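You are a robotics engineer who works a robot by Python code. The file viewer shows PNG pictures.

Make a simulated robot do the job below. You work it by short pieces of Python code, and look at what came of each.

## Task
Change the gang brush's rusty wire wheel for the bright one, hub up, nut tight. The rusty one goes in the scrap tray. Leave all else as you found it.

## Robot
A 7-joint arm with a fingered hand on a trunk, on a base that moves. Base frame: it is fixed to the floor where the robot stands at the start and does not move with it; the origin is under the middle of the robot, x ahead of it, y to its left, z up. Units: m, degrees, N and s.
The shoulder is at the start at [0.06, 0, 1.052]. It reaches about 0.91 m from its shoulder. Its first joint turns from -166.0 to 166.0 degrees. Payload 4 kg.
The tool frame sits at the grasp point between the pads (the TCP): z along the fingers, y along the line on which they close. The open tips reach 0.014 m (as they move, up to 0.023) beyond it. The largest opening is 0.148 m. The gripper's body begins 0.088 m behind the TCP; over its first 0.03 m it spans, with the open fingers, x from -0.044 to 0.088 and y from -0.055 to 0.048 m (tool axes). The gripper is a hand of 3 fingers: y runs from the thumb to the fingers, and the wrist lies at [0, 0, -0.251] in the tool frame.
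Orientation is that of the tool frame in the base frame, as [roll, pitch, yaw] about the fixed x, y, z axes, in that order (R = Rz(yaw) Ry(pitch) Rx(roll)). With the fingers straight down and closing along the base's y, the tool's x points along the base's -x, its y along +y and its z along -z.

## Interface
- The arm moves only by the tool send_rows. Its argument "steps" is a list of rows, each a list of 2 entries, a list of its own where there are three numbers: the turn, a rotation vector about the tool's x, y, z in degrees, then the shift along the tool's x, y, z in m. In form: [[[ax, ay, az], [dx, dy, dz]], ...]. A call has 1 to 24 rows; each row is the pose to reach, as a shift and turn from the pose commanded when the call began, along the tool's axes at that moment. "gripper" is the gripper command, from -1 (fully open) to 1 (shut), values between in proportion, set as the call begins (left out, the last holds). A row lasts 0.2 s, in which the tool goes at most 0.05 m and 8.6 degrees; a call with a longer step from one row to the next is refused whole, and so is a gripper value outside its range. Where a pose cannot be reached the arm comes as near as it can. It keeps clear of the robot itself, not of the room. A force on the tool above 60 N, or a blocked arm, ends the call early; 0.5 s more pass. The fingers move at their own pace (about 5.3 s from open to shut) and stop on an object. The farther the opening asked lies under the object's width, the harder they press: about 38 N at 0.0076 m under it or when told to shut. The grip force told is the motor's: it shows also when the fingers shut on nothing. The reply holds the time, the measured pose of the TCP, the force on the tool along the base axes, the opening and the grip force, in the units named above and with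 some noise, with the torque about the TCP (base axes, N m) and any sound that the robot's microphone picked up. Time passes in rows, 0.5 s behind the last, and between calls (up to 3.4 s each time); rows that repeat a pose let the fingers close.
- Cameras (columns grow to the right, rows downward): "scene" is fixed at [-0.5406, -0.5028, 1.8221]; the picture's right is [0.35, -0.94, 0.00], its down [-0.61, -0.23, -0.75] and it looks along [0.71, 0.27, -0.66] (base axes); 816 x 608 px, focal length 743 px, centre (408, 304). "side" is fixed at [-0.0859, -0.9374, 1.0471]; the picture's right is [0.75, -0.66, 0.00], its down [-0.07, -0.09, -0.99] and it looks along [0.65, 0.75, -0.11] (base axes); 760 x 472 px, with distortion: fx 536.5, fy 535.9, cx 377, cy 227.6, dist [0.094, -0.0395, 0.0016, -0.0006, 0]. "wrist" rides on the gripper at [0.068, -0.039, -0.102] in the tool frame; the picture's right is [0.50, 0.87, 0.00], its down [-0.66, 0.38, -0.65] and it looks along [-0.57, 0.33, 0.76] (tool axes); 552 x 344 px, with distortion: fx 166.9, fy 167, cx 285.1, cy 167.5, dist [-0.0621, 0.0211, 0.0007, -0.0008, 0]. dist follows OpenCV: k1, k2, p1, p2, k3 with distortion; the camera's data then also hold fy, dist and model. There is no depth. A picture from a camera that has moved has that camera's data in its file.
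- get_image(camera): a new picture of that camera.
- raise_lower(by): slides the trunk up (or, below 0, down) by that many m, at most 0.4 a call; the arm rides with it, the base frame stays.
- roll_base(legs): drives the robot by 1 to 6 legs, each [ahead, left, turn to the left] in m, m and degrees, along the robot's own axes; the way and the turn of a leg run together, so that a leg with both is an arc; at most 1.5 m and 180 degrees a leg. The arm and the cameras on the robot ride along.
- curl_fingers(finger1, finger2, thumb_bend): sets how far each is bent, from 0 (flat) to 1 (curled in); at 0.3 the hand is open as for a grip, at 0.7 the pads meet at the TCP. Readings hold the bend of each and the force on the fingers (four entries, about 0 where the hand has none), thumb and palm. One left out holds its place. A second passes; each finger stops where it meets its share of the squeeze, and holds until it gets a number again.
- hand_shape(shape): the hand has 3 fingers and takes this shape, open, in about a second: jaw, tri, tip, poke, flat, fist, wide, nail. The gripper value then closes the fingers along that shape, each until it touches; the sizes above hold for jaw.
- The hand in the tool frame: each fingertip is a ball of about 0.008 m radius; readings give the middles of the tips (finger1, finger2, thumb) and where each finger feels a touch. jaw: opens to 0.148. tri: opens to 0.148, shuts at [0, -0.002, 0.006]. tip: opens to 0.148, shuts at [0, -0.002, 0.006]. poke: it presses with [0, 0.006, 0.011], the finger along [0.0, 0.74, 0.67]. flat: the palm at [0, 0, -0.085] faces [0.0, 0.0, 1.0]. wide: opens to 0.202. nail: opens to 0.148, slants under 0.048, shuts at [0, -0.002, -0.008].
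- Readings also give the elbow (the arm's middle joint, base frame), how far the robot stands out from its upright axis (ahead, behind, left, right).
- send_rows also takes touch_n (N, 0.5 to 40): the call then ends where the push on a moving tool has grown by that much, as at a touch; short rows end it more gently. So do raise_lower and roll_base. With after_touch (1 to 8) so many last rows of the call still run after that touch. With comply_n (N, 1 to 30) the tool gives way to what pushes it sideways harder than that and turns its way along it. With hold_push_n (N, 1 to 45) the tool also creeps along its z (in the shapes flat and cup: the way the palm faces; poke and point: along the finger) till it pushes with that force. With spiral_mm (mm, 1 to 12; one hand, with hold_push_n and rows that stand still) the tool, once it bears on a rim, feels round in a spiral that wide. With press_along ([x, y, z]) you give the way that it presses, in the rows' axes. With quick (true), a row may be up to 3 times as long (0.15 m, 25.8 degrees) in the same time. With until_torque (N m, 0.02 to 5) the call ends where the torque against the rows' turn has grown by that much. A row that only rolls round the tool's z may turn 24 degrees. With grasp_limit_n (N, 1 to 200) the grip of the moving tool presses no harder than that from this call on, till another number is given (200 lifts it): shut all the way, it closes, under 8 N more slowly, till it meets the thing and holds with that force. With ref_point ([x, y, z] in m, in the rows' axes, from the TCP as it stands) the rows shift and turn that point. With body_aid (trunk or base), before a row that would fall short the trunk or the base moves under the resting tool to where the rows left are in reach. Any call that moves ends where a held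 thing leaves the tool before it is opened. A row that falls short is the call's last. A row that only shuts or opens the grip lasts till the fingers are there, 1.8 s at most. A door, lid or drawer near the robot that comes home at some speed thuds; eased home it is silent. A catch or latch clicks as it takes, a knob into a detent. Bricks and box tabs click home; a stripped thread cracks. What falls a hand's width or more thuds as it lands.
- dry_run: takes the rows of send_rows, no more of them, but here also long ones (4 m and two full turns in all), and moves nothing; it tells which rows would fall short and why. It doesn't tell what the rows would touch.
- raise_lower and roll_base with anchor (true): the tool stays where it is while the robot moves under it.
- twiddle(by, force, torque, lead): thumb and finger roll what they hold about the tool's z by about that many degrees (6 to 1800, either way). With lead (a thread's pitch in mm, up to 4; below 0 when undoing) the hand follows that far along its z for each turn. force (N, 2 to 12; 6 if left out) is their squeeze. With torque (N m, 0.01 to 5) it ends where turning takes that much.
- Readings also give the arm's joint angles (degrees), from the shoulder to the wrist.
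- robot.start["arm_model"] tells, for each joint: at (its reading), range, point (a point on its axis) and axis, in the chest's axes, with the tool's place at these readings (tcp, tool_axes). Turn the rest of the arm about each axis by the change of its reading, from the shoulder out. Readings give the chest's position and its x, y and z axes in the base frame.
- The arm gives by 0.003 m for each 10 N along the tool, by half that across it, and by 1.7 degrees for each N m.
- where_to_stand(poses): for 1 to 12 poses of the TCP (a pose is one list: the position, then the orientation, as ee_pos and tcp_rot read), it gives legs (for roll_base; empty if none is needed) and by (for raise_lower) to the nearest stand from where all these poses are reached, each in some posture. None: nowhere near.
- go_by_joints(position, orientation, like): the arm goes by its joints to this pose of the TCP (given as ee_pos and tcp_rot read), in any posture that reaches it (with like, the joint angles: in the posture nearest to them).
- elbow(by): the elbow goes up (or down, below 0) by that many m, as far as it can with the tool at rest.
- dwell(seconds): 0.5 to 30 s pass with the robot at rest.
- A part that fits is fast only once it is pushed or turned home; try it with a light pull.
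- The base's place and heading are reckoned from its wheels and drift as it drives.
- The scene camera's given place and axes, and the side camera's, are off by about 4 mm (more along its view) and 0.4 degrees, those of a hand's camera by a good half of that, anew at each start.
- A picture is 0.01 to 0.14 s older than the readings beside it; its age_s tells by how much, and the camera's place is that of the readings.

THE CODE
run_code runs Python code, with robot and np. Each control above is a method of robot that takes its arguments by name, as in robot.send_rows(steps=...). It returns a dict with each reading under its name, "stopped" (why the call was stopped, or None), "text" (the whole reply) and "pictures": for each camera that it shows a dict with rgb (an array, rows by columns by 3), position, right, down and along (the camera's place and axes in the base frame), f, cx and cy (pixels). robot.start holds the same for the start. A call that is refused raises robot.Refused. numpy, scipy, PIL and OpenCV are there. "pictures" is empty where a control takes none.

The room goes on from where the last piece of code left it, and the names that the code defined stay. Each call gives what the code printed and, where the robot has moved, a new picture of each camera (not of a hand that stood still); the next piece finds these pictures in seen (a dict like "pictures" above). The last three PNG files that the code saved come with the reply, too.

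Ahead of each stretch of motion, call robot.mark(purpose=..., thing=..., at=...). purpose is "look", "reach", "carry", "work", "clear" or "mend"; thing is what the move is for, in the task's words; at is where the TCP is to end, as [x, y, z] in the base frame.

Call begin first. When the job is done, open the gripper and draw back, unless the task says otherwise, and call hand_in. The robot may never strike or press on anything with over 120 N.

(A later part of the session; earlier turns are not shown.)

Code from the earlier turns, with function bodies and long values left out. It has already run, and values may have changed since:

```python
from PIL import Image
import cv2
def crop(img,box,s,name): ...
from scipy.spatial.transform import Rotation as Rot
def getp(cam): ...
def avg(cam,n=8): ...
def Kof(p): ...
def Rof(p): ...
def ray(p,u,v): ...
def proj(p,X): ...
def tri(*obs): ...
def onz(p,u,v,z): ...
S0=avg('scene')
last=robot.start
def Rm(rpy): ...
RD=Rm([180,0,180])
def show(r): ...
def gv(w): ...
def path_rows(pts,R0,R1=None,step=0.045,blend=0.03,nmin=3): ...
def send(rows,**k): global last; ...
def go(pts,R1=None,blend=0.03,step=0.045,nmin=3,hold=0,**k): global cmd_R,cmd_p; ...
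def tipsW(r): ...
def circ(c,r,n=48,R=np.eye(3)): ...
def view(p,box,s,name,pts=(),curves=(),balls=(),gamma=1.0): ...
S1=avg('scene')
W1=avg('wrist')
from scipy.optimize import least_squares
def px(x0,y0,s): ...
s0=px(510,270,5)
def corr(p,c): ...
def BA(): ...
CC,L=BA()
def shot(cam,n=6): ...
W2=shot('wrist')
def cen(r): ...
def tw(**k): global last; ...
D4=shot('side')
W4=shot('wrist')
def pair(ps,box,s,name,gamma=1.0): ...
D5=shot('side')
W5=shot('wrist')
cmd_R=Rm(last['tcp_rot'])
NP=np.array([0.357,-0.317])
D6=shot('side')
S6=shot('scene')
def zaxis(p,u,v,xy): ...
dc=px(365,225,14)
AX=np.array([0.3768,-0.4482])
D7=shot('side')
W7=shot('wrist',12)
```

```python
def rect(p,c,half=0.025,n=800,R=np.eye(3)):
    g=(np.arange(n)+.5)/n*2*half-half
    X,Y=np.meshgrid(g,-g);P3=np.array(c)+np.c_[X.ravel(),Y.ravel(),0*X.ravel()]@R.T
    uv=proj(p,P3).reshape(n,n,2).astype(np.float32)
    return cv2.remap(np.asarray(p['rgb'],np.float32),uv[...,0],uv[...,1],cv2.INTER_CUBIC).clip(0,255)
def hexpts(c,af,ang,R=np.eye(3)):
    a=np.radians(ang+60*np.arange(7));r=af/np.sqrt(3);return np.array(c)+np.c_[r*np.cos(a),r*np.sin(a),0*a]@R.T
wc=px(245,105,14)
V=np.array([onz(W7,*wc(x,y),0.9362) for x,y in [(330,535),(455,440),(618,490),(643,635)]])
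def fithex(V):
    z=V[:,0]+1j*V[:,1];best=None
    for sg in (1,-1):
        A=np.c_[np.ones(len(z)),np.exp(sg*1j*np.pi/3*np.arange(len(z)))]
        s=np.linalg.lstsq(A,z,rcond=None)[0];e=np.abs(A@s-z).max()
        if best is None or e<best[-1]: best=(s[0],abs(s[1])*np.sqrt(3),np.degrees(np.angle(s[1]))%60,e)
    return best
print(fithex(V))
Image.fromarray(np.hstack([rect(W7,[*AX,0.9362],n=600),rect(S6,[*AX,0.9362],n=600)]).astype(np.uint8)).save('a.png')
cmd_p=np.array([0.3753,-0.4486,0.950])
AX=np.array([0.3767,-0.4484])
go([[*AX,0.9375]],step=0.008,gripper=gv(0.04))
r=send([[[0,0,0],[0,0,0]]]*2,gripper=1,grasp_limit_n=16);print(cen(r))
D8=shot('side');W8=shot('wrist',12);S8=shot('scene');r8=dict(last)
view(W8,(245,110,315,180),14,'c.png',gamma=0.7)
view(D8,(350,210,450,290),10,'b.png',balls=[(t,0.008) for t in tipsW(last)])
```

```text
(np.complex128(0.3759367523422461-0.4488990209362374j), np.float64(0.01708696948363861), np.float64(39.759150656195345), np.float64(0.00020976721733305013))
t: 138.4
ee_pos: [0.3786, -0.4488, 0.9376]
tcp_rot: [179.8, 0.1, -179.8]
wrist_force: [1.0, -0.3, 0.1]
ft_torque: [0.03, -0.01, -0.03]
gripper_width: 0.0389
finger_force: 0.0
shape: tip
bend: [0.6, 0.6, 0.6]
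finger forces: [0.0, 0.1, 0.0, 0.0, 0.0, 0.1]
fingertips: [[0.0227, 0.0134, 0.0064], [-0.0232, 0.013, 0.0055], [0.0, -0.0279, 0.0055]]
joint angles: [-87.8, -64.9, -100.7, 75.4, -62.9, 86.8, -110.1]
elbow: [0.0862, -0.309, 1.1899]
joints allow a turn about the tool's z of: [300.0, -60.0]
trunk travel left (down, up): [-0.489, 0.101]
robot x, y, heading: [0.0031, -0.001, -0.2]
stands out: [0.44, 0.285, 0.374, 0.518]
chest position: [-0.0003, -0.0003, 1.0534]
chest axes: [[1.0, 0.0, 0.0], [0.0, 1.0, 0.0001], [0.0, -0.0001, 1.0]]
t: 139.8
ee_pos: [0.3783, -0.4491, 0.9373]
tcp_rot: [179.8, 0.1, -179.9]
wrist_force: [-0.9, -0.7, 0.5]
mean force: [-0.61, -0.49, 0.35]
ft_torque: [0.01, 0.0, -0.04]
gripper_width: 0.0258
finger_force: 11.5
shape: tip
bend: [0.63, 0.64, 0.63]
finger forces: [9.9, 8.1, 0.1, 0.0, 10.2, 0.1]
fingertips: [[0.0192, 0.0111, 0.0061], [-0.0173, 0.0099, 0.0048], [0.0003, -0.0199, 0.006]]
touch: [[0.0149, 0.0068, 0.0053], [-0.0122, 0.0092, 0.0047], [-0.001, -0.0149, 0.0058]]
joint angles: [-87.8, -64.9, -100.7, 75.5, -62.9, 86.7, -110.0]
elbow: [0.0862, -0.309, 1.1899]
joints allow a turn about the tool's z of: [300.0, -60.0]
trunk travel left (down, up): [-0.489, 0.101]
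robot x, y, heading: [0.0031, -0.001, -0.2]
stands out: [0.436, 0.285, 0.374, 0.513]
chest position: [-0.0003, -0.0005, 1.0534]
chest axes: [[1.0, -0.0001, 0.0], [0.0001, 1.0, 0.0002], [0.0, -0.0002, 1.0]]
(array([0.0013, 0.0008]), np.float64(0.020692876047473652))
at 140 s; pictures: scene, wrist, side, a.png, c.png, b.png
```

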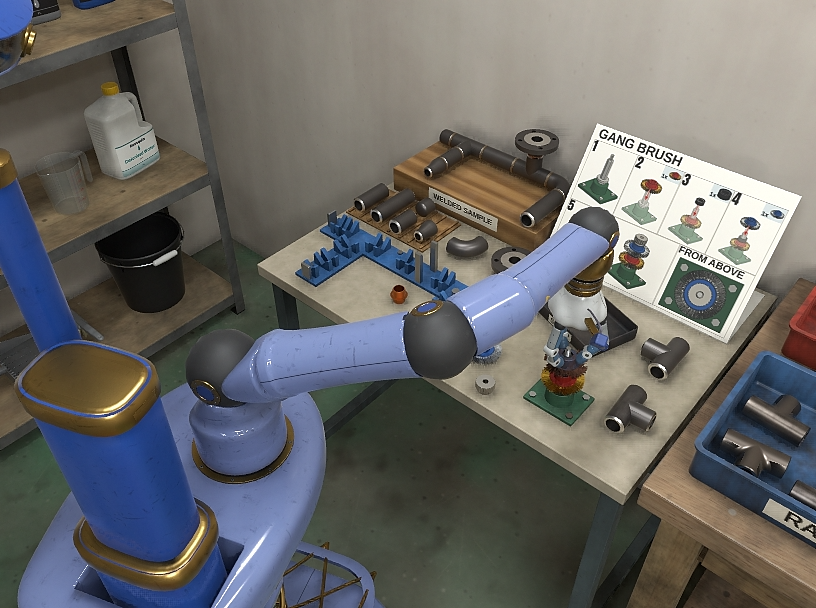

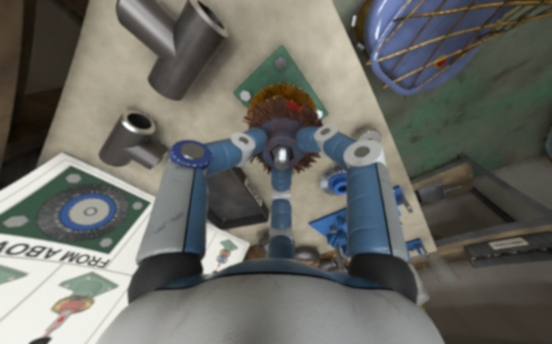

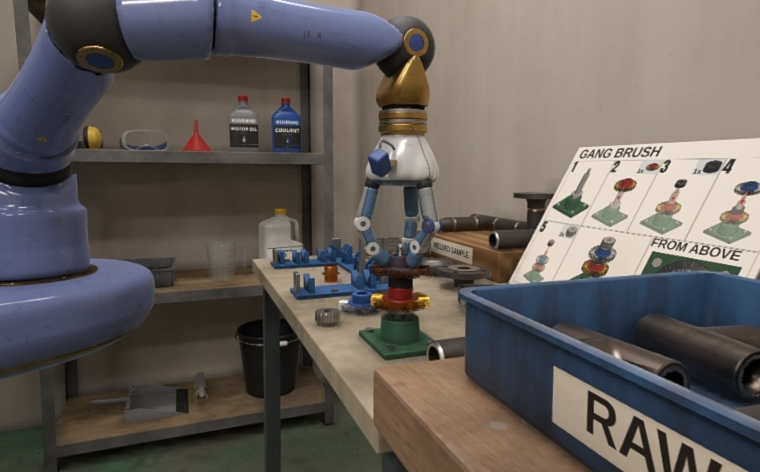

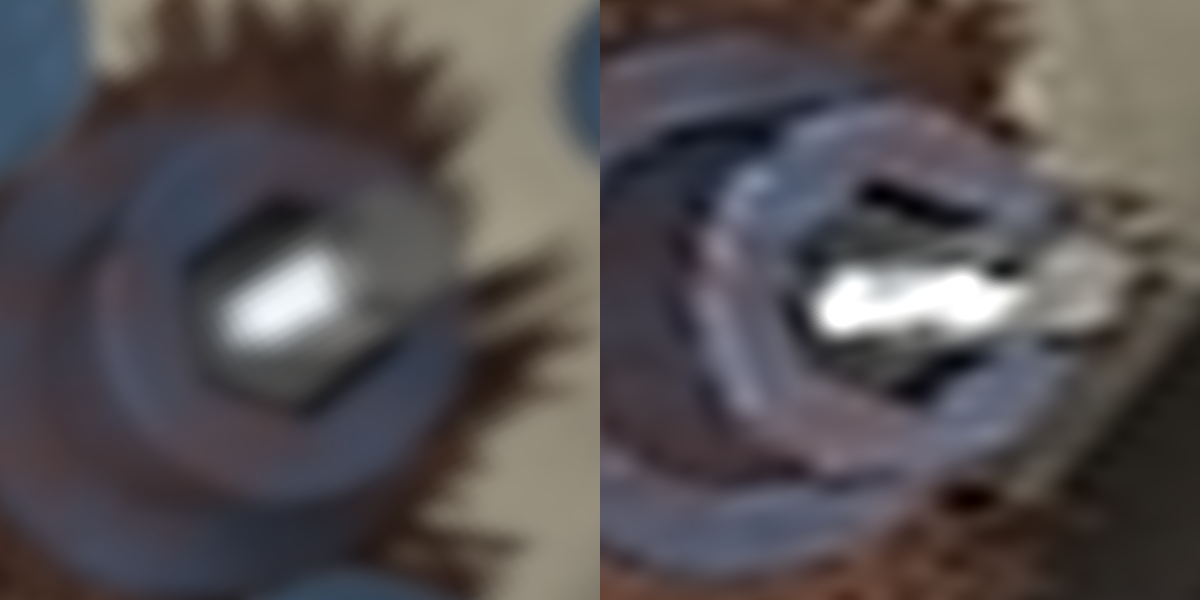

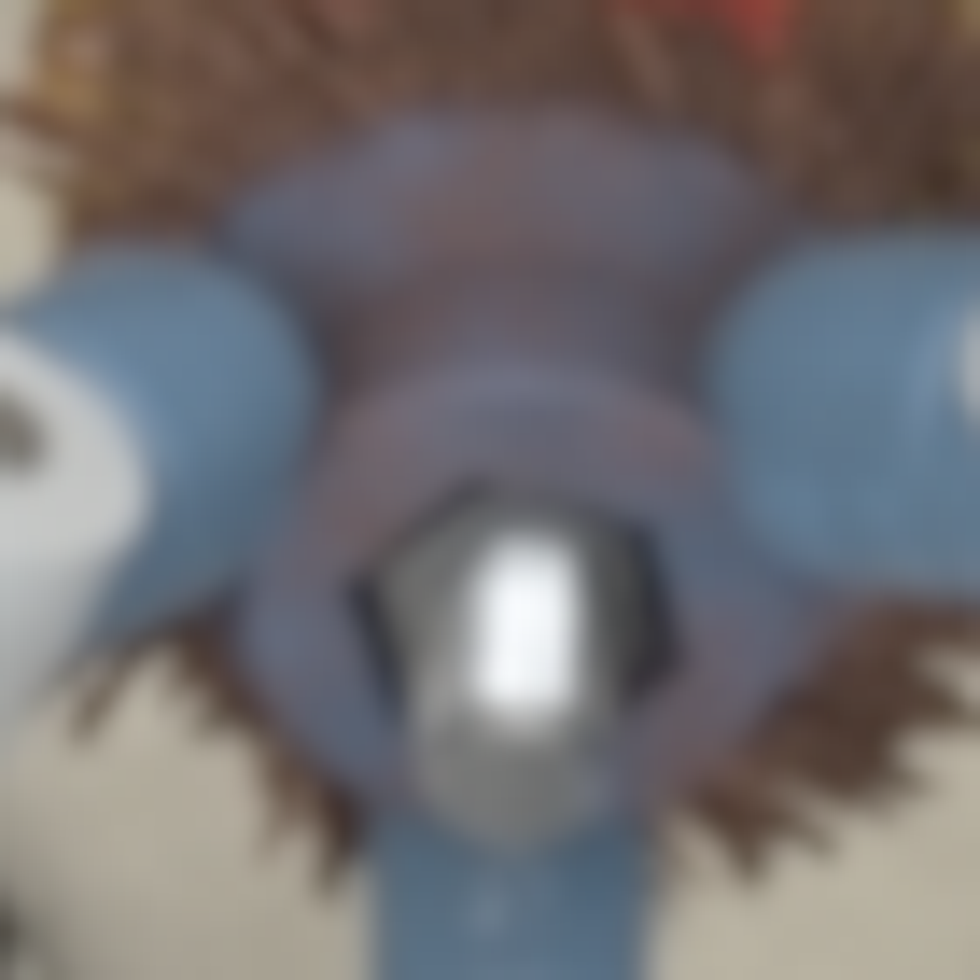

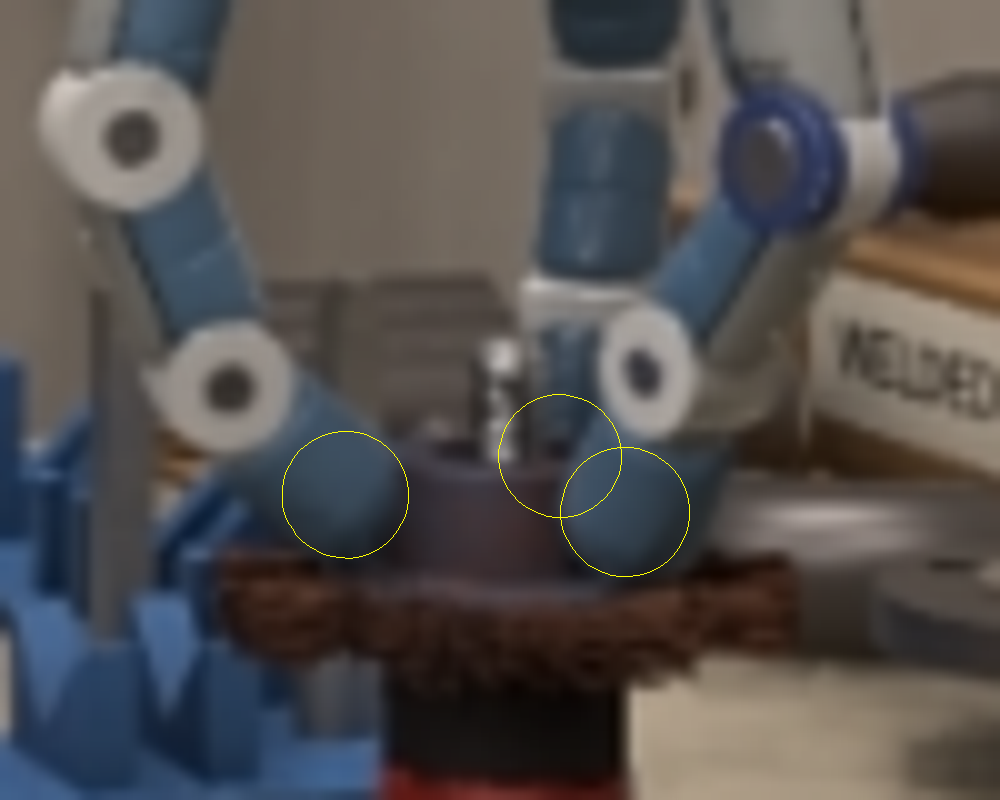

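```python
V=np.array([onz(W8,*px(245,110,14)(x,y),0.9362) for x,y in [(345,588),(480,478),(650,525),(686,672)]]);print(fithex(V))
robot.mark(purpose='carry',thing='rusty wire wheel',at=[*AX,0.992])
go([[0.3763,-0.4483,0.992]],step=0.012,touch_n=12)
D9=shot('side');W9=shot('wrist',12);S9=shot('scene');r9=dict(last)
S0c=corr(S0,CC)
TR=np.array([onz(S0c,*s0(u,v),0.843) for u,v in [(132,141),(365,46),(642,286),(399,402)]]);print(TR,TR.mean(0))
print([onz(S0c,*s0(u,v),0.819) for u,v in [(133,192),(632,335),(395,440)]])
print(tri((S0c,*s0(642,286)),(W5,91,80)),tri((S0c,*s0(399,402)),(W5,199,105)),tri((S0c,*s0(365,46)),(W5,125,173)))
view(D9,(350,170,450,290),8,'a.png')
view(W9,(245,110,315,180),14,'c.png',gamma=0.7)
view(W5,(70,50,230,200),6,'b.png',pts=TR)
```

```text
(np.complex128(0.37510626197491737-0.44849267609781746j), np.float64(0.016810320402857105), np.float64(42.857755632686334), np.float64(0.00030779163595927533))
t: 143.3
ee_pos: [0.3771, -0.4486, 0.9927]
tcp_rot: [179.8, 0.1, -179.8]
wrist_force: [0.1, 0.0, -0.5]
ft_torque: [-0.02, 0.01, 0.0]
gripper_width: 0.0261
finger_force: 15.8
shape: tip
bend: [0.63, 0.64, 0.63]
finger forces: [13.5, 12.7, 0.0, 0.0, 13.5, 0.0]
fingertips: [[0.0192, 0.0111, 0.0061], [-0.0173, 0.0099, 0.0048], [0.0003, -0.0199, 0.006]]
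touch: [[0.0149, 0.0075, 0.0057], [-0.0129, 0.0089, 0.0057], [-0.001, -0.0148, 0.005]]
joint angles: [-88.9, -61.2, -98.3, 70.4, -60.0, 92.4, -112.3]
elbow: [0.0919, -0.2973, 1.2109]
joints allow a turn about the tool's z of: [300.0, -60.0]
trunk travel left (down, up): [-0.489, 0.101]
robot x, y, heading: [0.0031, -0.001, -0.2]
stands out: [0.436, 0.285, 0.374, 0.512]
chest position: [-0.0002, -0.0004, 1.0534]
chest axes: [[1.0, 0.0, -0.0001], [0.0, 1.0, 0.0002], [0.0001, -0.0002, 1.0]]
[[ 0.6089 -0.3528  0.843 ]
 [ 0.7012 -0.4298  0.843 ]
 [ 0.5926 -0.5555  0.843 ]
 [ 0.4973 -0.4789  0.843 ]] [ 0.6    -0.4542  0.843 ]
[array([ 0.6063, -0.3566,  0.819 ]), array([ 0.5908, -0.5567,  0.819 ]), array([ 0.502 , -0.4804,  0.819 ])]
(array([ 0.6092, -0.5559,  0.8276]), [0.0009434246382731641, 0.0009434246382730864]) (array([ 0.4727, -0.4817,  0.8644]), [0.002598956741753708, 0.0025989567417538935]) (array([ 0.6772, -0.4306,  0.8607]), [0.0009910133650760026, 0.0009910133650760666])
at 143 s; pictures: scene, wrist, side, a.png, c.png, b.png
```

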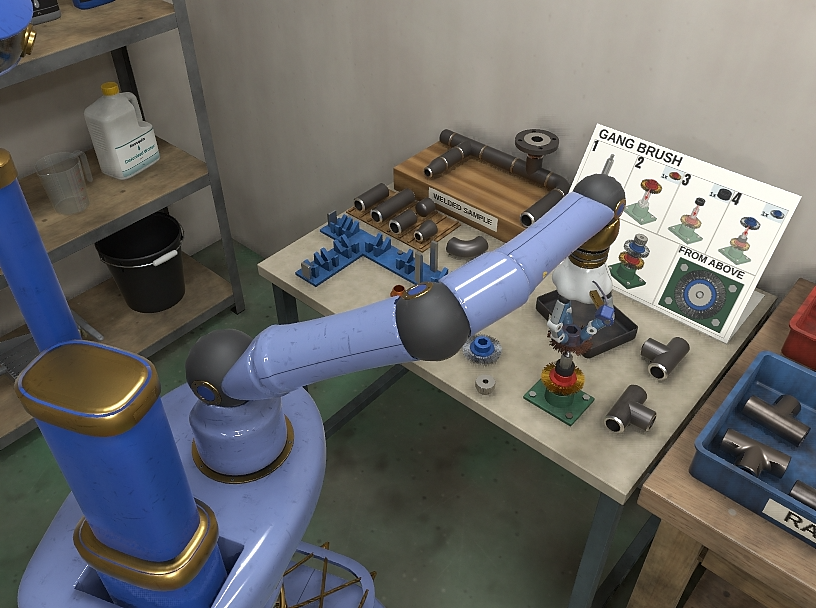

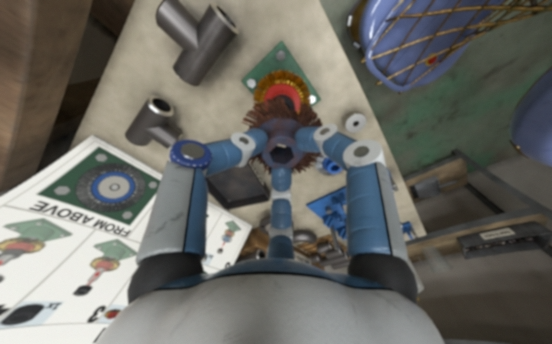

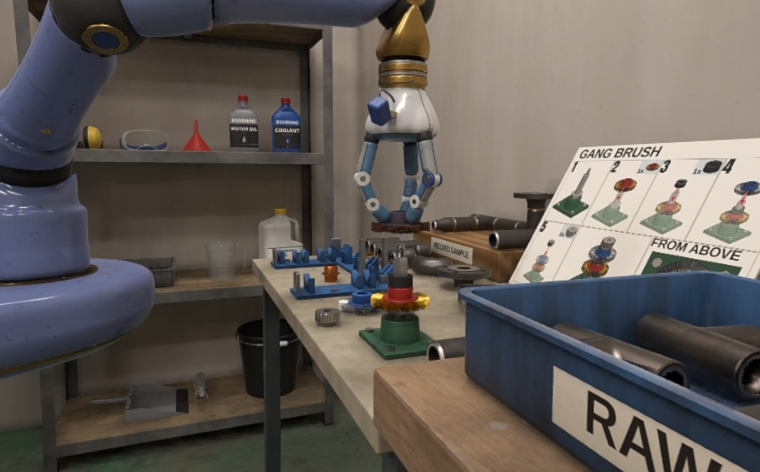

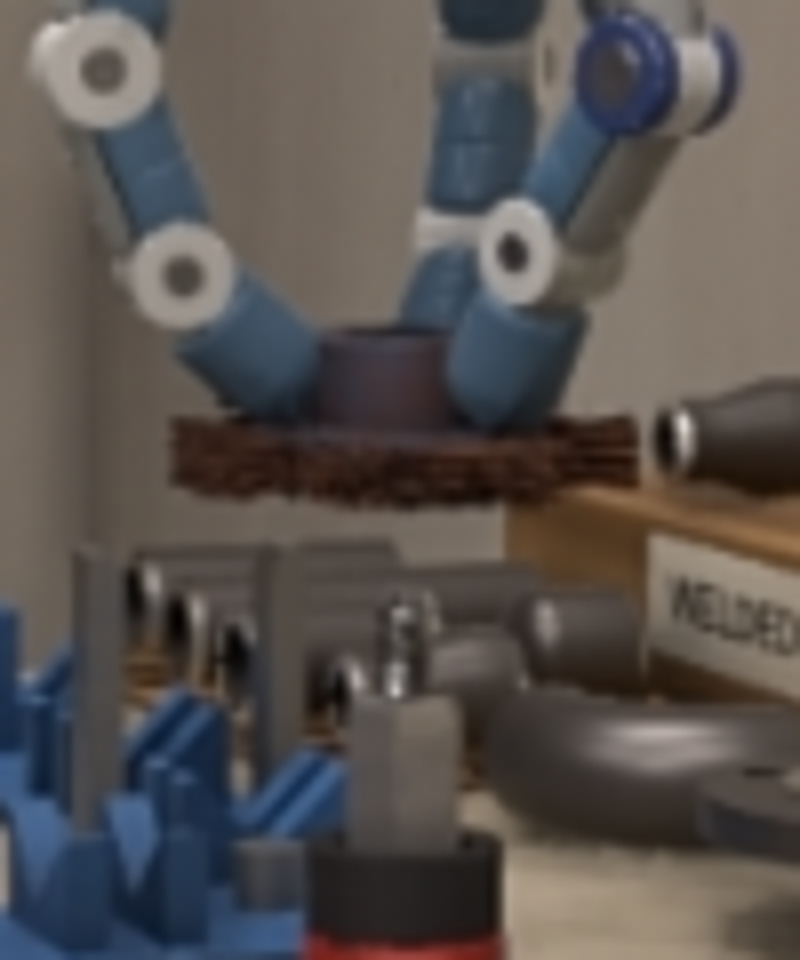

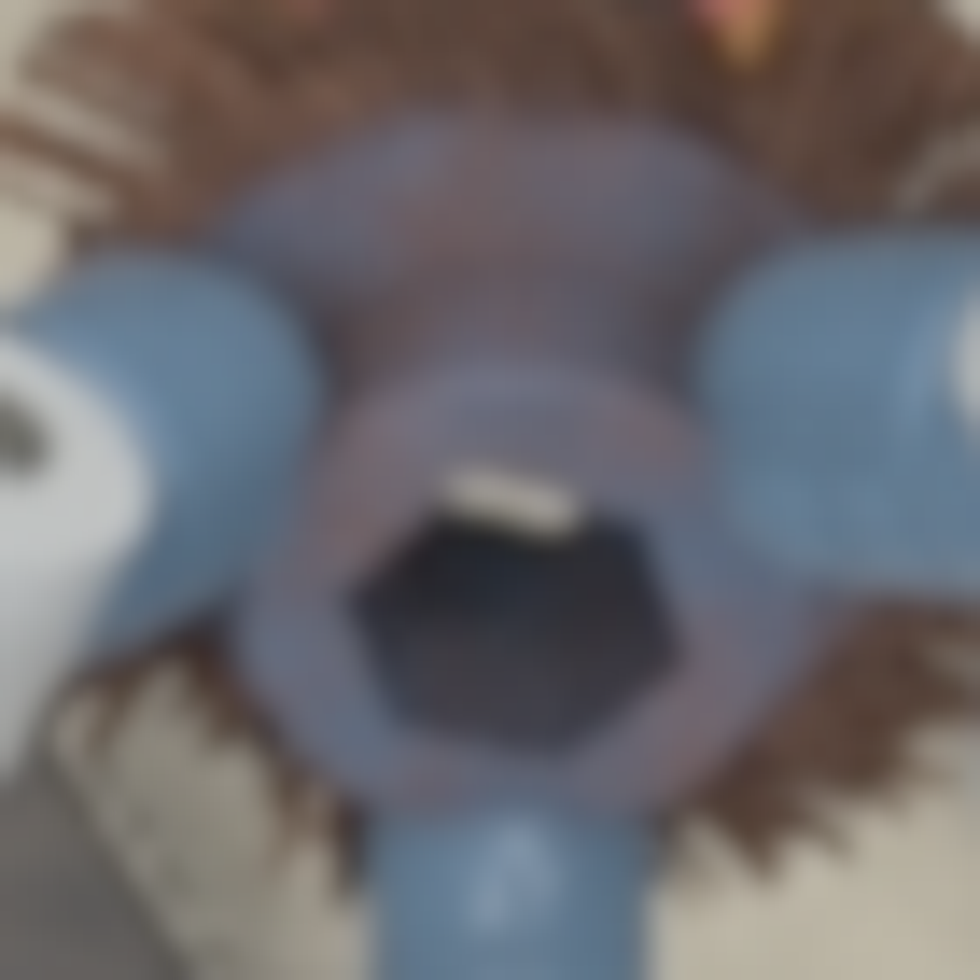

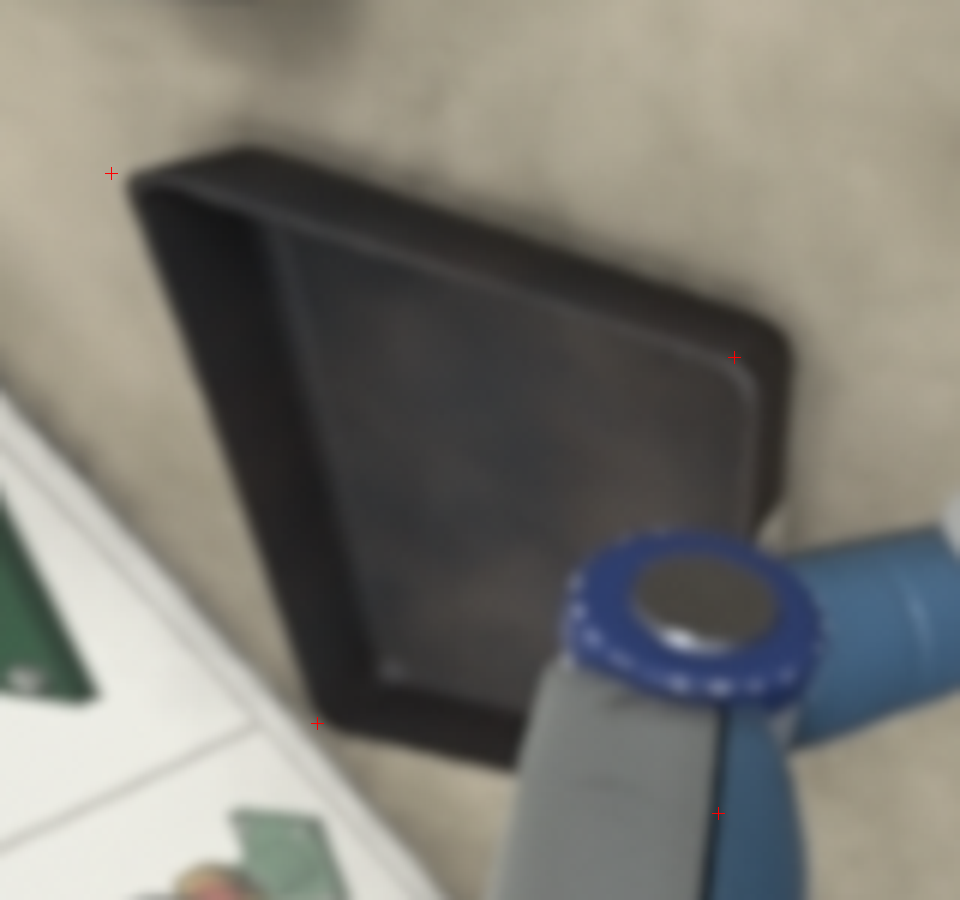

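```python
TP=np.array([0.5895,-0.4463])
d=np.array([*TP,0])-[0.06,0,0];d/=np.linalg.norm(d)
for tilt in [8,10,12,14]:
    RT=Rot.from_rotvec(np.cross(d,[0,0,1])*np.radians(tilt)).as_matrix()@RD
    rows=path_rows([cmd_p,[*TP,0.99],[*TP,0.85]],cmd_R,RT,blend=0.09,step=0.035)
    print(tilt,robot.dry_run(steps=rows)['text'][:400])
print(fithex(np.array([onz(W9,*px(245,110,14)(x,y),0.9362+0.0545) for x,y in [(345,595),(462,470),(640,510),(688,660),(565,762),(400,730)]])))
dd=px(350,170,8)
for n,(x,y) in dict(hextop=(404,697),spacertop=(404,842),wb=(404,500),hubtop=(404,331),e0=(349,770),e1=(389,770),e2=(444,770),e3=(459,770)).items(): print(n,zaxis(D9,*dd(x,y),L['nut'][:2]))
```

```text
8 would fall short: row 8, 9, 10 (row 8: the arm is stretched; short by 0.021 m and 0.0 degrees; another posture of the arm reaches the last pose; with body_aid the robot looks for a place from which the rows are in reach)
fingertips at the last pose, as now bent (base frame): [[0.572, -0.436, 0.84], [0.608, -0.436, 0.845], [0.591, -0.466, 0.845]]
10 would fall short: row 8, 9 (row 8: the arm is stretched; short by 0.011 m and 0.0 degrees; another posture of the arm reaches the last pose; with body_aid the robot looks for a place from which the rows are in reach)
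fingertips at the last pose, as now bent (base frame): [[0.573, -0.436, 0.84], [0.608, -0.436, 0.846], [0.591, -0.466, 0.846]]
12 every row is in reach
fingertips at the last pose, as now bent (base frame): [[0.573, -0.436, 0.839], [0.608, -0.437, 0.846], [0.591, -0.467, 0.846]]
14 every row is in reach
fingertips at the last pose, as now bent (base frame): [[0.573, -0.436, 0.838], [0.608, -0.437, 0.846], [0.591, -0.467, 0.847]]
(np.complex128(0.37620663187693676-0.44743736376807147j), np.float64(0.017441040590601604), np.float64(47.03329708915028), np.float64(0.0005286668461941462))
hextop [ 0.3772 -0.4481  0.9336]
spacertop [ 0.3774 -0.4483  0.9102]
wb [ 0.3769 -0.4478  0.9651]
hubtop [ 0.3766 -0.4475  0.9919]
e0 [ 0.3709 -0.4422  0.9217]
e1 [ 0.3756 -0.4465  0.9218]
e2 [ 0.3819 -0.4526  0.922 ]
e3 [ 0.3836 -0.4543  0.922 ]
at 143 s; pictures: scene, wrist, side
```

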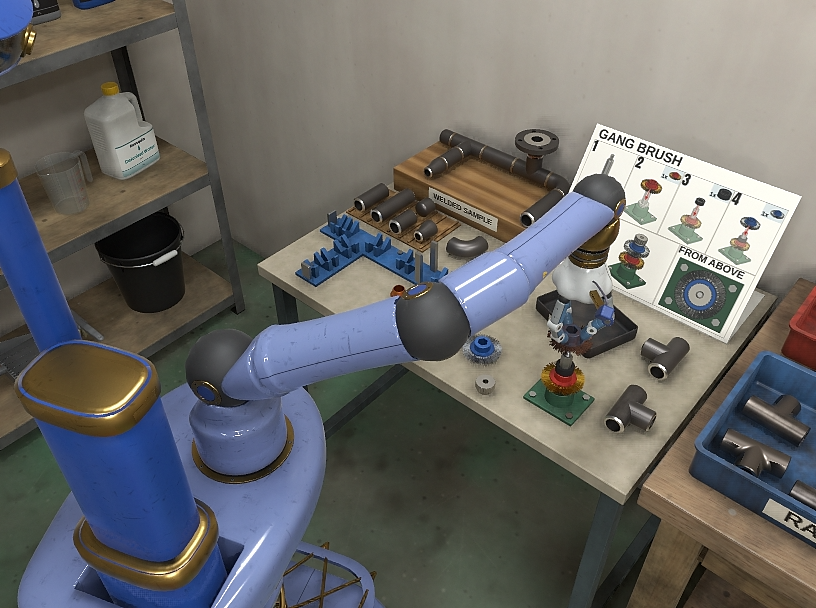

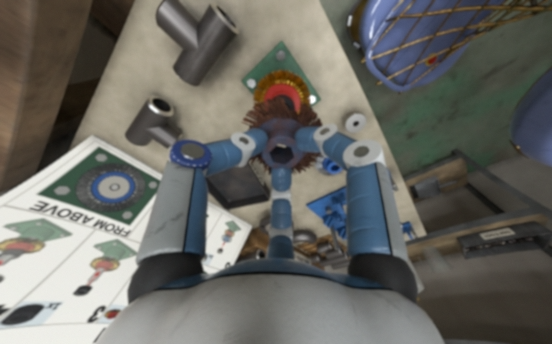

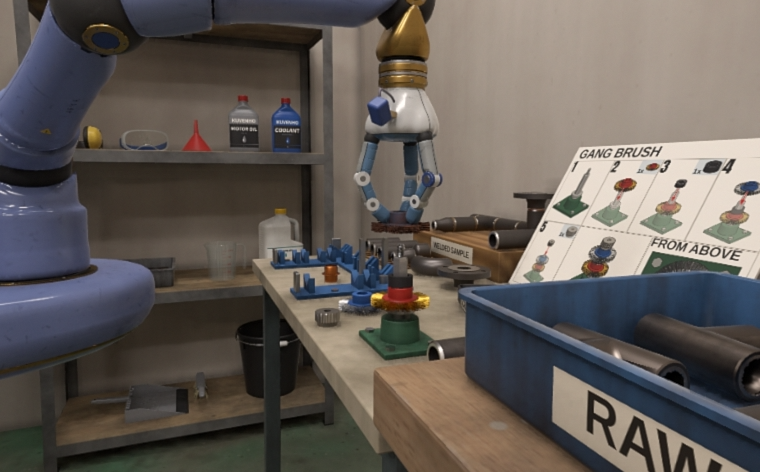

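```python
RT=Rot.from_rotvec(np.cross(d,[0,0,1])*np.radians(12)).as_matrix()@RD
pts=[[0.56,-0.447,0.985],[*TP,0.868]]
t=robot.dry_run(steps=path_rows([cmd_p]+pts,cmd_R,RT,blend=0.09,step=0.035))['text'];print(t)
assert t.startswith('every')
robot.mark(purpose='carry',thing='rusty wire wheel',at=[*TP,0.857])
go(pts,RT,blend=0.09,step=0.035)
r=go([[*TP,0.847]],step=0.004,touch_n=2.5)
D10=shot('side',16);W10=shot('wrist');S10=shot('scene',16);r10=dict(last)
view(W10,(180,40,380,230),5,'a.png',gamma=0.7)
view(D10,(380,235,420,285),20,'b.png',gamma=0.8)
view(S10,(520,250,660,410),6,'c.png')
```

```text
every row is in reach
fingertips at the last pose, as now bent (base frame): [[0.573, -0.436, 0.857], [0.608, -0.437, 0.864], [0.591, -0.467, 0.864]]
t: 146.4
ee_pos: [0.5918, -0.4447, 0.8671]
tcp_rot: [-172.4, 8.9, -179.5]
wrist_force: [-0.3, -0.7, -0.6]
ft_torque: [0.0, 0.02, -0.01]
gripper_width: 0.026
finger_force: 15.8
shape: tip
bend: [0.63, 0.64, 0.63]
finger forces: [13.1, 13.1, 0.0, 0.0, 13.9, 0.1]
fingertips: [[0.0186, 0.0109, 0.0065], [-0.0173, 0.0099, 0.0048], [0.0003, -0.0199, 0.006]]
touch: [[0.0145, 0.0073, 0.0055], [-0.0124, 0.0081, 0.0047], [-0.0009, -0.0147, 0.0064]]
joint angles: [-121.2, -78.1, -107.9, 40.4, -72.8, 76.7, -110.0]
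elbow: [0.2634, -0.2669, 1.1106]
joints allow a turn about the tool's z of: [290.0, -60.0]
trunk travel left (down, up): [-0.489, 0.101]
robot x, y, heading: [0.0031, -0.001, -0.2]
stands out: [0.644, 0.285, 0.374, 0.504]
chest position: [-0.0001, -0.0003, 1.0534]
chest axes: [[1.0, 0.0, -0.0001], [0.0, 1.0, 0.0001], [0.0001, -0.0001, 1.0]]
t: 148.1
ee_pos: [0.5909, -0.4457, 0.8543]
tcp_rot: [-172.4, 8.9, -179.6]
wrist_force: [0.6, 0.4, 0.1]
ft_torque: [0.04, 0.02, -0.03]
gripper_width: 0.0259
finger_force: 15.8
shape: tip
bend: [0.63, 0.64, 0.63]
finger forces: [14.2, 13.6, 0.1, 0.0, 13.4, 0.0]
fingertips: [[0.0181, 0.011, 0.0054], [-0.0181, 0.0087, 0.005], [0.0003, -0.0199, 0.006]]
touch: [[0.014, 0.0072, 0.0062], [-0.013, 0.0079, 0.0048], [-0.0017, -0.0149, 0.0067]]
joint angles: [-120.9, -79.0, -108.3, 41.1, -73.2, 75.7, -109.7]
elbow: [0.2581, -0.2681, 1.1065]
joints allow a turn about the tool's z of: [290.0, -60.0]
trunk travel left (down, up): [-0.489, 0.101]
robot x, y, heading: [0.0031, -0.001, -0.2]
stands out: [0.644, 0.285, 0.374, 0.505]
chest position: [-0.0002, -0.0003, 1.0534]
chest axes: [[1.0, 0.0, -0.0001], [0.0, 1.0, 0.0001], [0.0001, -0.0001, 1.0]]
stopped in row 6: the force on the tool changed by as much as was asked; the commanded pose now lies on the row's line, as far along as the tool got
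at 148 s; pictures: scene, wrist, side, a.png, b.png, c.png
```

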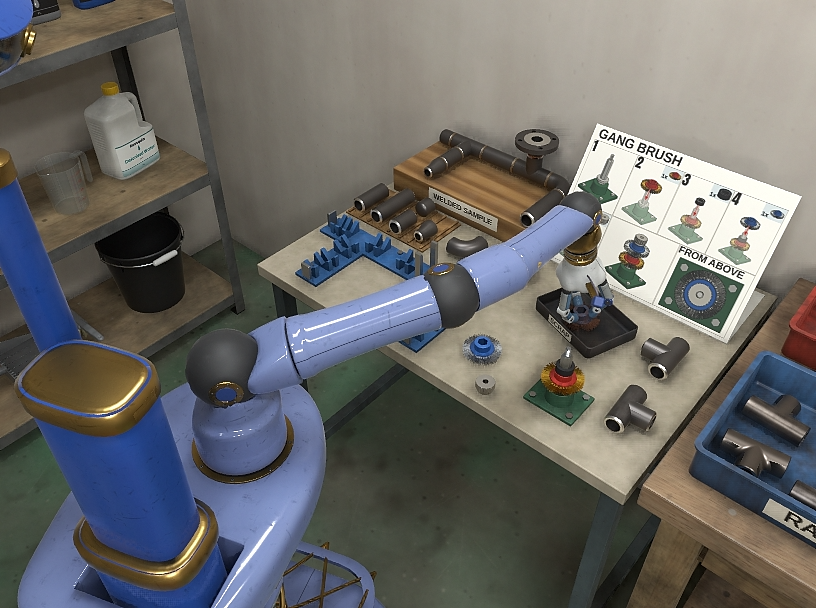

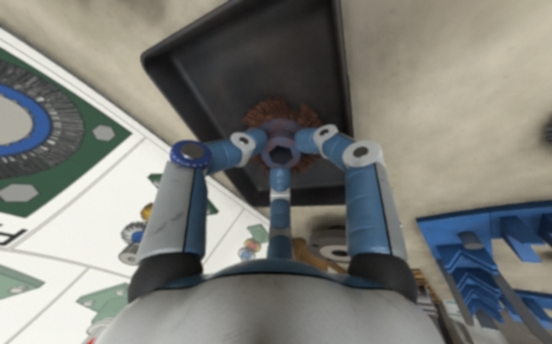

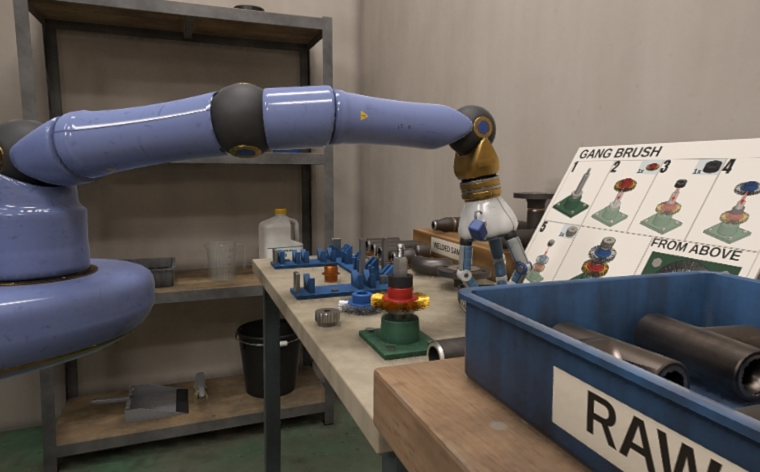

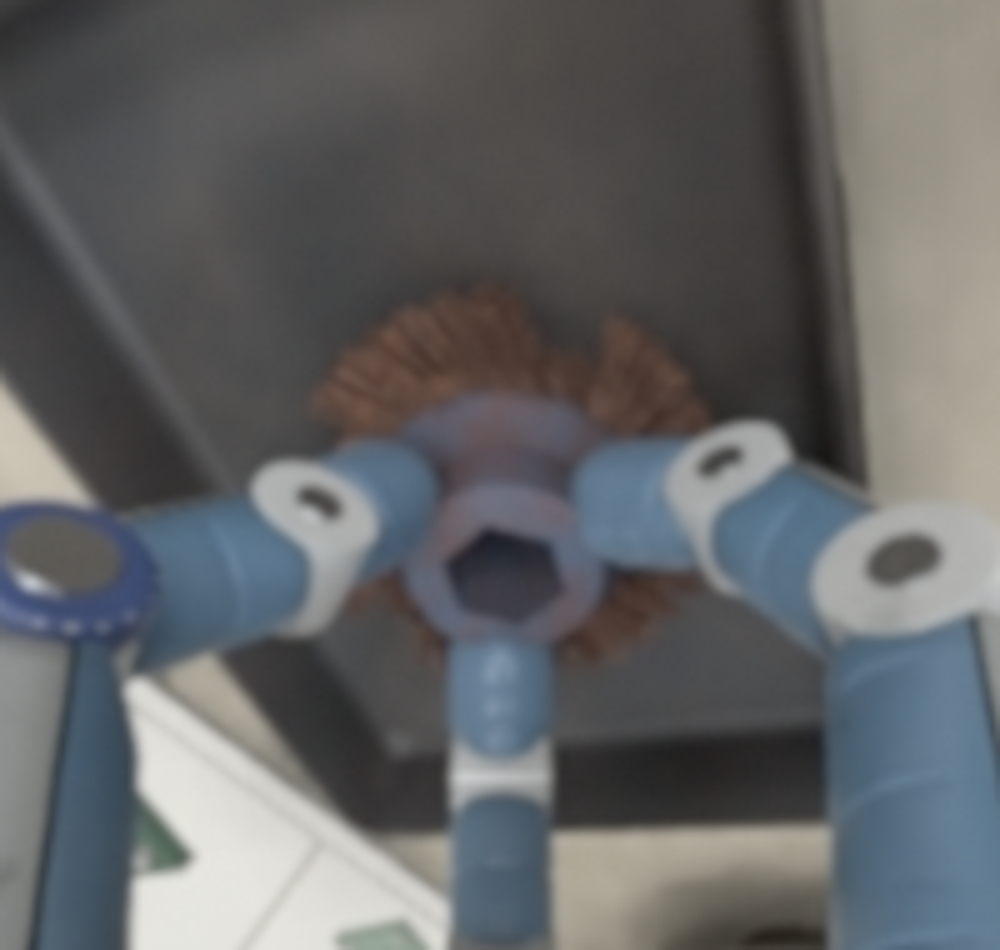

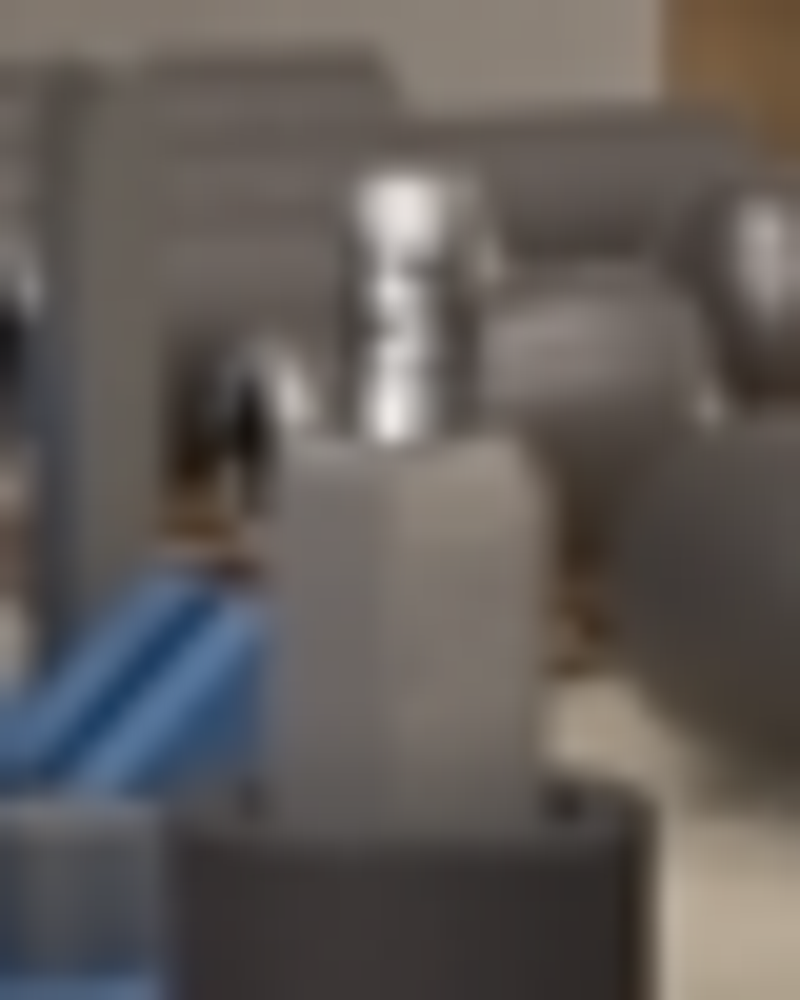

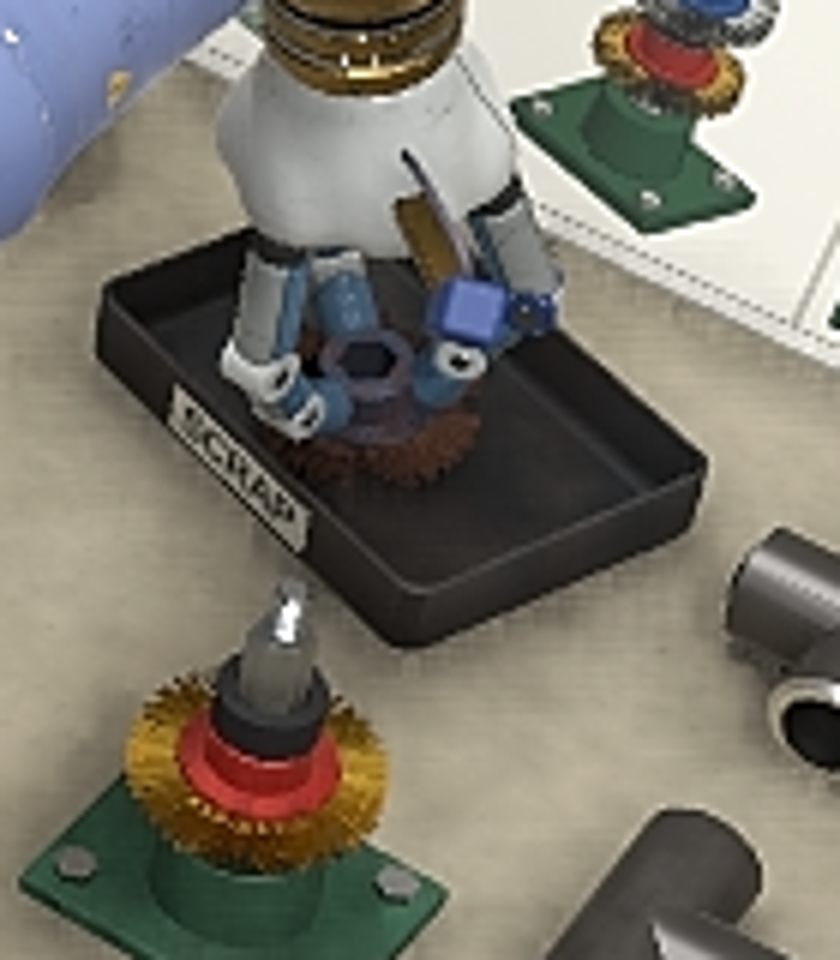

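```python
from scipy.ndimage import gaussian_filter
def hexfit_img(p,c,ch=2,blur=0.7,R=np.eye(3),rmask=0.0125,angs=(0,15,30,45)):
    c=np.array(c,float);uv=proj(p,circ(c,0.018,R=R));u0,v0=np.floor(uv.min(0)).astype(int)-2;u1,v1=np.ceil(uv.max(0)).astype(int)+2
    ss=4;U,Vv=np.meshgrid(u0+(np.arange((u1-u0)*ss)+.5)/ss-.5,v0+(np.arange((v1-v0)*ss)+.5)/ss-.5)
    K,D=Kof(p);x=cv2.undistortPoints(np.c_[U.ravel(),Vv.ravel()][:,None,:],K,D)[:,0]
    dr=np.c_[x,np.ones(len(x))]@Rof(p)@R;o=R.T@(np.array(p['position'])-c)
    Pp=(o+dr*(-o[2]/dr[:,2:3]))[:,:2].reshape(*U.shape,2)
    img=np.asarray(p['rgb'])[v0:v1,u0:u1,ch];ds=lambda a:a.reshape(v1-v0,ss,u1-u0,ss).mean((1,3))
    Px,Py=ds(Pp[...,0]),ds(Pp[...,1]);out=[]
    cen0=np.zeros(2)
    for it in range(2):
        m=np.hypot(Px-cen0[0],Py-cen0[1])<rmask;out=[]
        def res(q):
            a=np.radians(q[3]+30+60*np.arange(6));dm=((Pp*1000-q[:2])@np.array([np.cos(a),np.sin(a)])).max(-1)-q[2]/2
            f=ds(gaussian_filter(1/(1+np.exp(np.clip(dm/0.08,-50,50))),blur*ss))[m]
            A=np.c_[f,1-f,f*Px[m],f*Py[m],(1-f)*Px[m],(1-f)*Py[m]];return A@np.linalg.lstsq(A,img[m],rcond=None)[0]-img[m]
        for a0 in angs:
            s=least_squares(res,[*(cen0*1000+.01),17,a0+.1],diff_step=None);out.append((np.sqrt(np.mean(s.fun**2)),s.x))
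        e,q=min(out,key=lambda t:t[0]);cen0=q[:2]/1000
    return c+R@np.r_[cen0,0],round(q[2],2),round(q[3]%60,1),round(e,2)
Bc=L['bright']
for nm,p in [('S10',S10),('S9',S9),('W1',corr(W1,CC)),('W2',W2),('W7',W7),('W4',W4)]: print(nm,hexfit_img(p,Bc,blur=0.4 if nm[0]=='S' else 0.9))
print('rusty in hand',hexfit_img(W9,[0.3762,-0.4474,0.9912],blur=.9))
Image.fromarray(np.hstack([rect(S10,Bc,n=500),rect(W7,Bc,n=500)]).astype(np.uint8)).save('a.png')
Image.fromarray((255*(rect(S10,[0.3772,-0.4481,0.9102],n=700)/255)**0.6).astype(np.uint8)).save('b.png')
print(D10['rgb'][260:274,390:411].mean((0,2)).round(1))
```

```text
S10 (array([ 0.4471, -0.287 ,  0.8467]), np.float64(17.14), np.float64(4.5), np.float64(12.95))
S9 (array([ 0.4471, -0.2871,  0.8467]), np.float64(17.11), np.float64(3.4), np.float64(11.52))
W1 (array([ 0.4479, -0.287 ,  0.8467]), np.float64(14.82), np.float64(1.7), np.float64(2.33))
W2 (array([ 0.4461, -0.2876,  0.8467]), np.float64(15.1), np.float64(60.0), np.float64(2.37))
W7 (array([ 0.4466, -0.2878,  0.8467]), np.float64(15.03), np.float64(3.2), np.float64(2.65))
W4 (array([ 0.447 , -0.2867,  0.8467]), np.float64(15.24), np.float64(59.8), np.float64(2.94))
rusty in hand (array([ 0.3773, -0.4471,  0.9912]), np.float64(16.98), np.float64(53.4), np.float64(8.61))
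[66.8 68.3 68.8 77.6 83.5 83.2 82.9 82.8 83.5 89.3 93.7 94.3 94.2 93.2
 92.6 91.4 84.3 75.6 69.7 68.  70.3]
at 148 s; pictures: a.png, b.png
```

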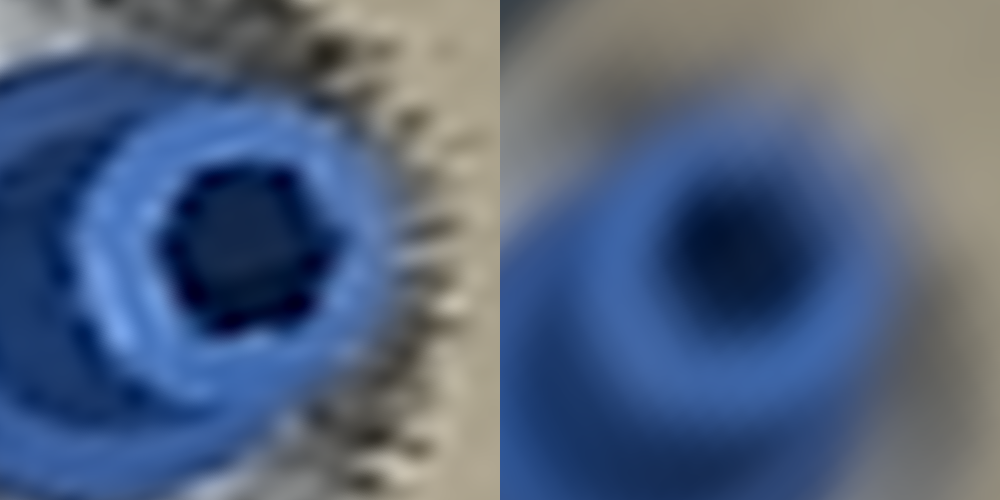

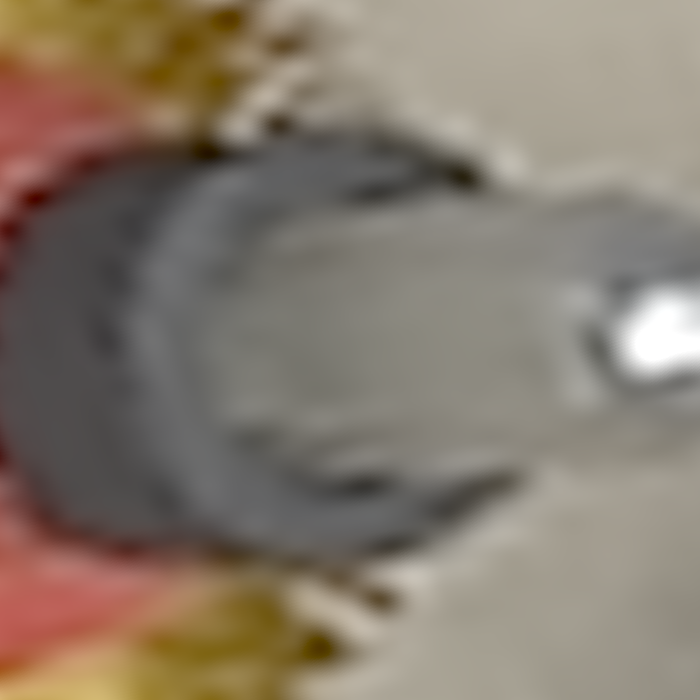

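```python
print('fixture',onz(S9,415,350,0.822),onz(corr(S1,CC),484,296,0.825))
cmd_p=np.array([0.5905,-0.4458,0.8545])
BP=np.array([0.447,-0.2872])
RB=Rot.from_euler('z',25,degrees=True).as_matrix()@RD
pts=[[0.575,-0.436,0.925],[*BP,0.925],[*BP,0.8485]]
t=robot.dry_run(steps=path_rows([cmd_p]+pts,cmd_R,RB,blend=0.04,step=0.035))['text'];print(t)
assert t.startswith('every')
robot.mark(purpose='clear',thing='rusty wire wheel',at=cmd_p.tolist())
send([[[0,0,0],[0,0,0]]],gripper=gv(0.044))
robot.mark(purpose='reach',thing='bright wire wheel',at=[*BP,0.8472])
go(pts,RB,blend=0.04,step=0.035)
D11=shot('side');W11=shot('wrist',12);S11=shot('scene');r11=dict(last)
h=hexfit_img(W11,[*BP,0.846],blur=.9);print(h, W11['raw']['position']-Rm(last['tcp_rot'])@[0.0676,-0.0397,-0.1016])
view(W11,(230,100,330,200),10,'a.png')
view(D11,(310,250,410,330),10,'b.png',balls=[(t,0.008) for t in tipsW(last)])
view(S11,(520,260,660,380),6,'c.png')
```

```text
fixture [ 0.4056 -0.1686  0.822 ] [ 0.5988 -0.2492  0.825 ]
every row is in reach
fingertips at the last pose, as now bent (base frame): [[0.426, -0.285, 0.845], [0.46, -0.272, 0.845], [0.456, -0.306, 0.844]]
t: 149.7
ee_pos: [0.5914, -0.4467, 0.8561]
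tcp_rot: [-172.4, 9.0, -179.5]
wrist_force: [1.5, -0.5, 1.4]
mean force: [0.23, -0.01, 0.47]
ft_torque: [0.02, 0.01, 0.01]
gripper_width: 0.0422
finger_force: 0.1
shape: tip
bend: [0.59, 0.58, 0.59]
finger forces: [1.5, 0.0, 0.1, 0.1, 0.1, 0.1]
fingertips: [[0.0245, 0.0142, 0.0057], [-0.0264, 0.0144, 0.0069], [-0.0005, -0.0301, 0.0061]]
touch: [[0.022, 0.0176, 0.0153], -, -]
joint angles: [-120.9, -78.9, -108.2, 41.1, -73.2, 75.7, -109.7]
elbow: [0.2581, -0.2681, 1.1065]
joints allow a turn about the tool's z of: [290.0, -60.0]
trunk travel left (down, up): [-0.489, 0.101]
robot x, y, heading: [0.0031, -0.001, -0.2]
stands out: [0.649, 0.285, 0.374, 0.511]
chest position: [-0.0002, -0.0003, 1.0534]
chest axes: [[1.0, 0.0, -0.0001], [0.0, 1.0, 0.0001], [0.0001, -0.0001, 1.0]]
t: 153.0
ee_pos: [0.4455, -0.2881, 0.8496]
tcp_rot: [179.7, 0.1, -155.0]
wrist_force: [0.1, 0.9, -0.3]
ft_torque: [0.02, -0.02, -0.03]
gripper_width: 0.0428
finger_force: 0.1
shape: tip
bend: [0.58, 0.58, 0.59]
finger forces: [0.0, 0.0, 0.1, 0.1, 0.0, 0.0]
fingertips: [[0.0262, 0.0154, 0.0058], [-0.0264, 0.0144, 0.0069], [-0.0005, -0.0301, 0.0061]]
joint angles: [-96.3, -67.8, -103.0, 98.9, -69.1, 74.7, -105.1]
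elbow: [0.1268, -0.3074, 1.1718]
joints allow a turn about the tool's z of: [300.0, -70.0]
trunk travel left (down, up): [-0.489, 0.101]
robot x, y, heading: [0.0031, -0.001, -0.2]
stands out: [0.497, 0.285, 0.375, 0.384]
chest position: [-0.0002, -0.0002, 1.0534]
chest axes: [[1.0, 0.0, -0.0001], [0.0, 1.0, 0.0], [0.0001, 0.0, 1.0]]
(array([ 0.4461, -0.2871,  0.846 ]), np.float64(16.71), np.float64(2.4), np.float64(2.87)) [ 0.4459 -0.2876  0.8485]
at 153 s; pictures: scene, wrist, side, a.png, b.png, c.png
```

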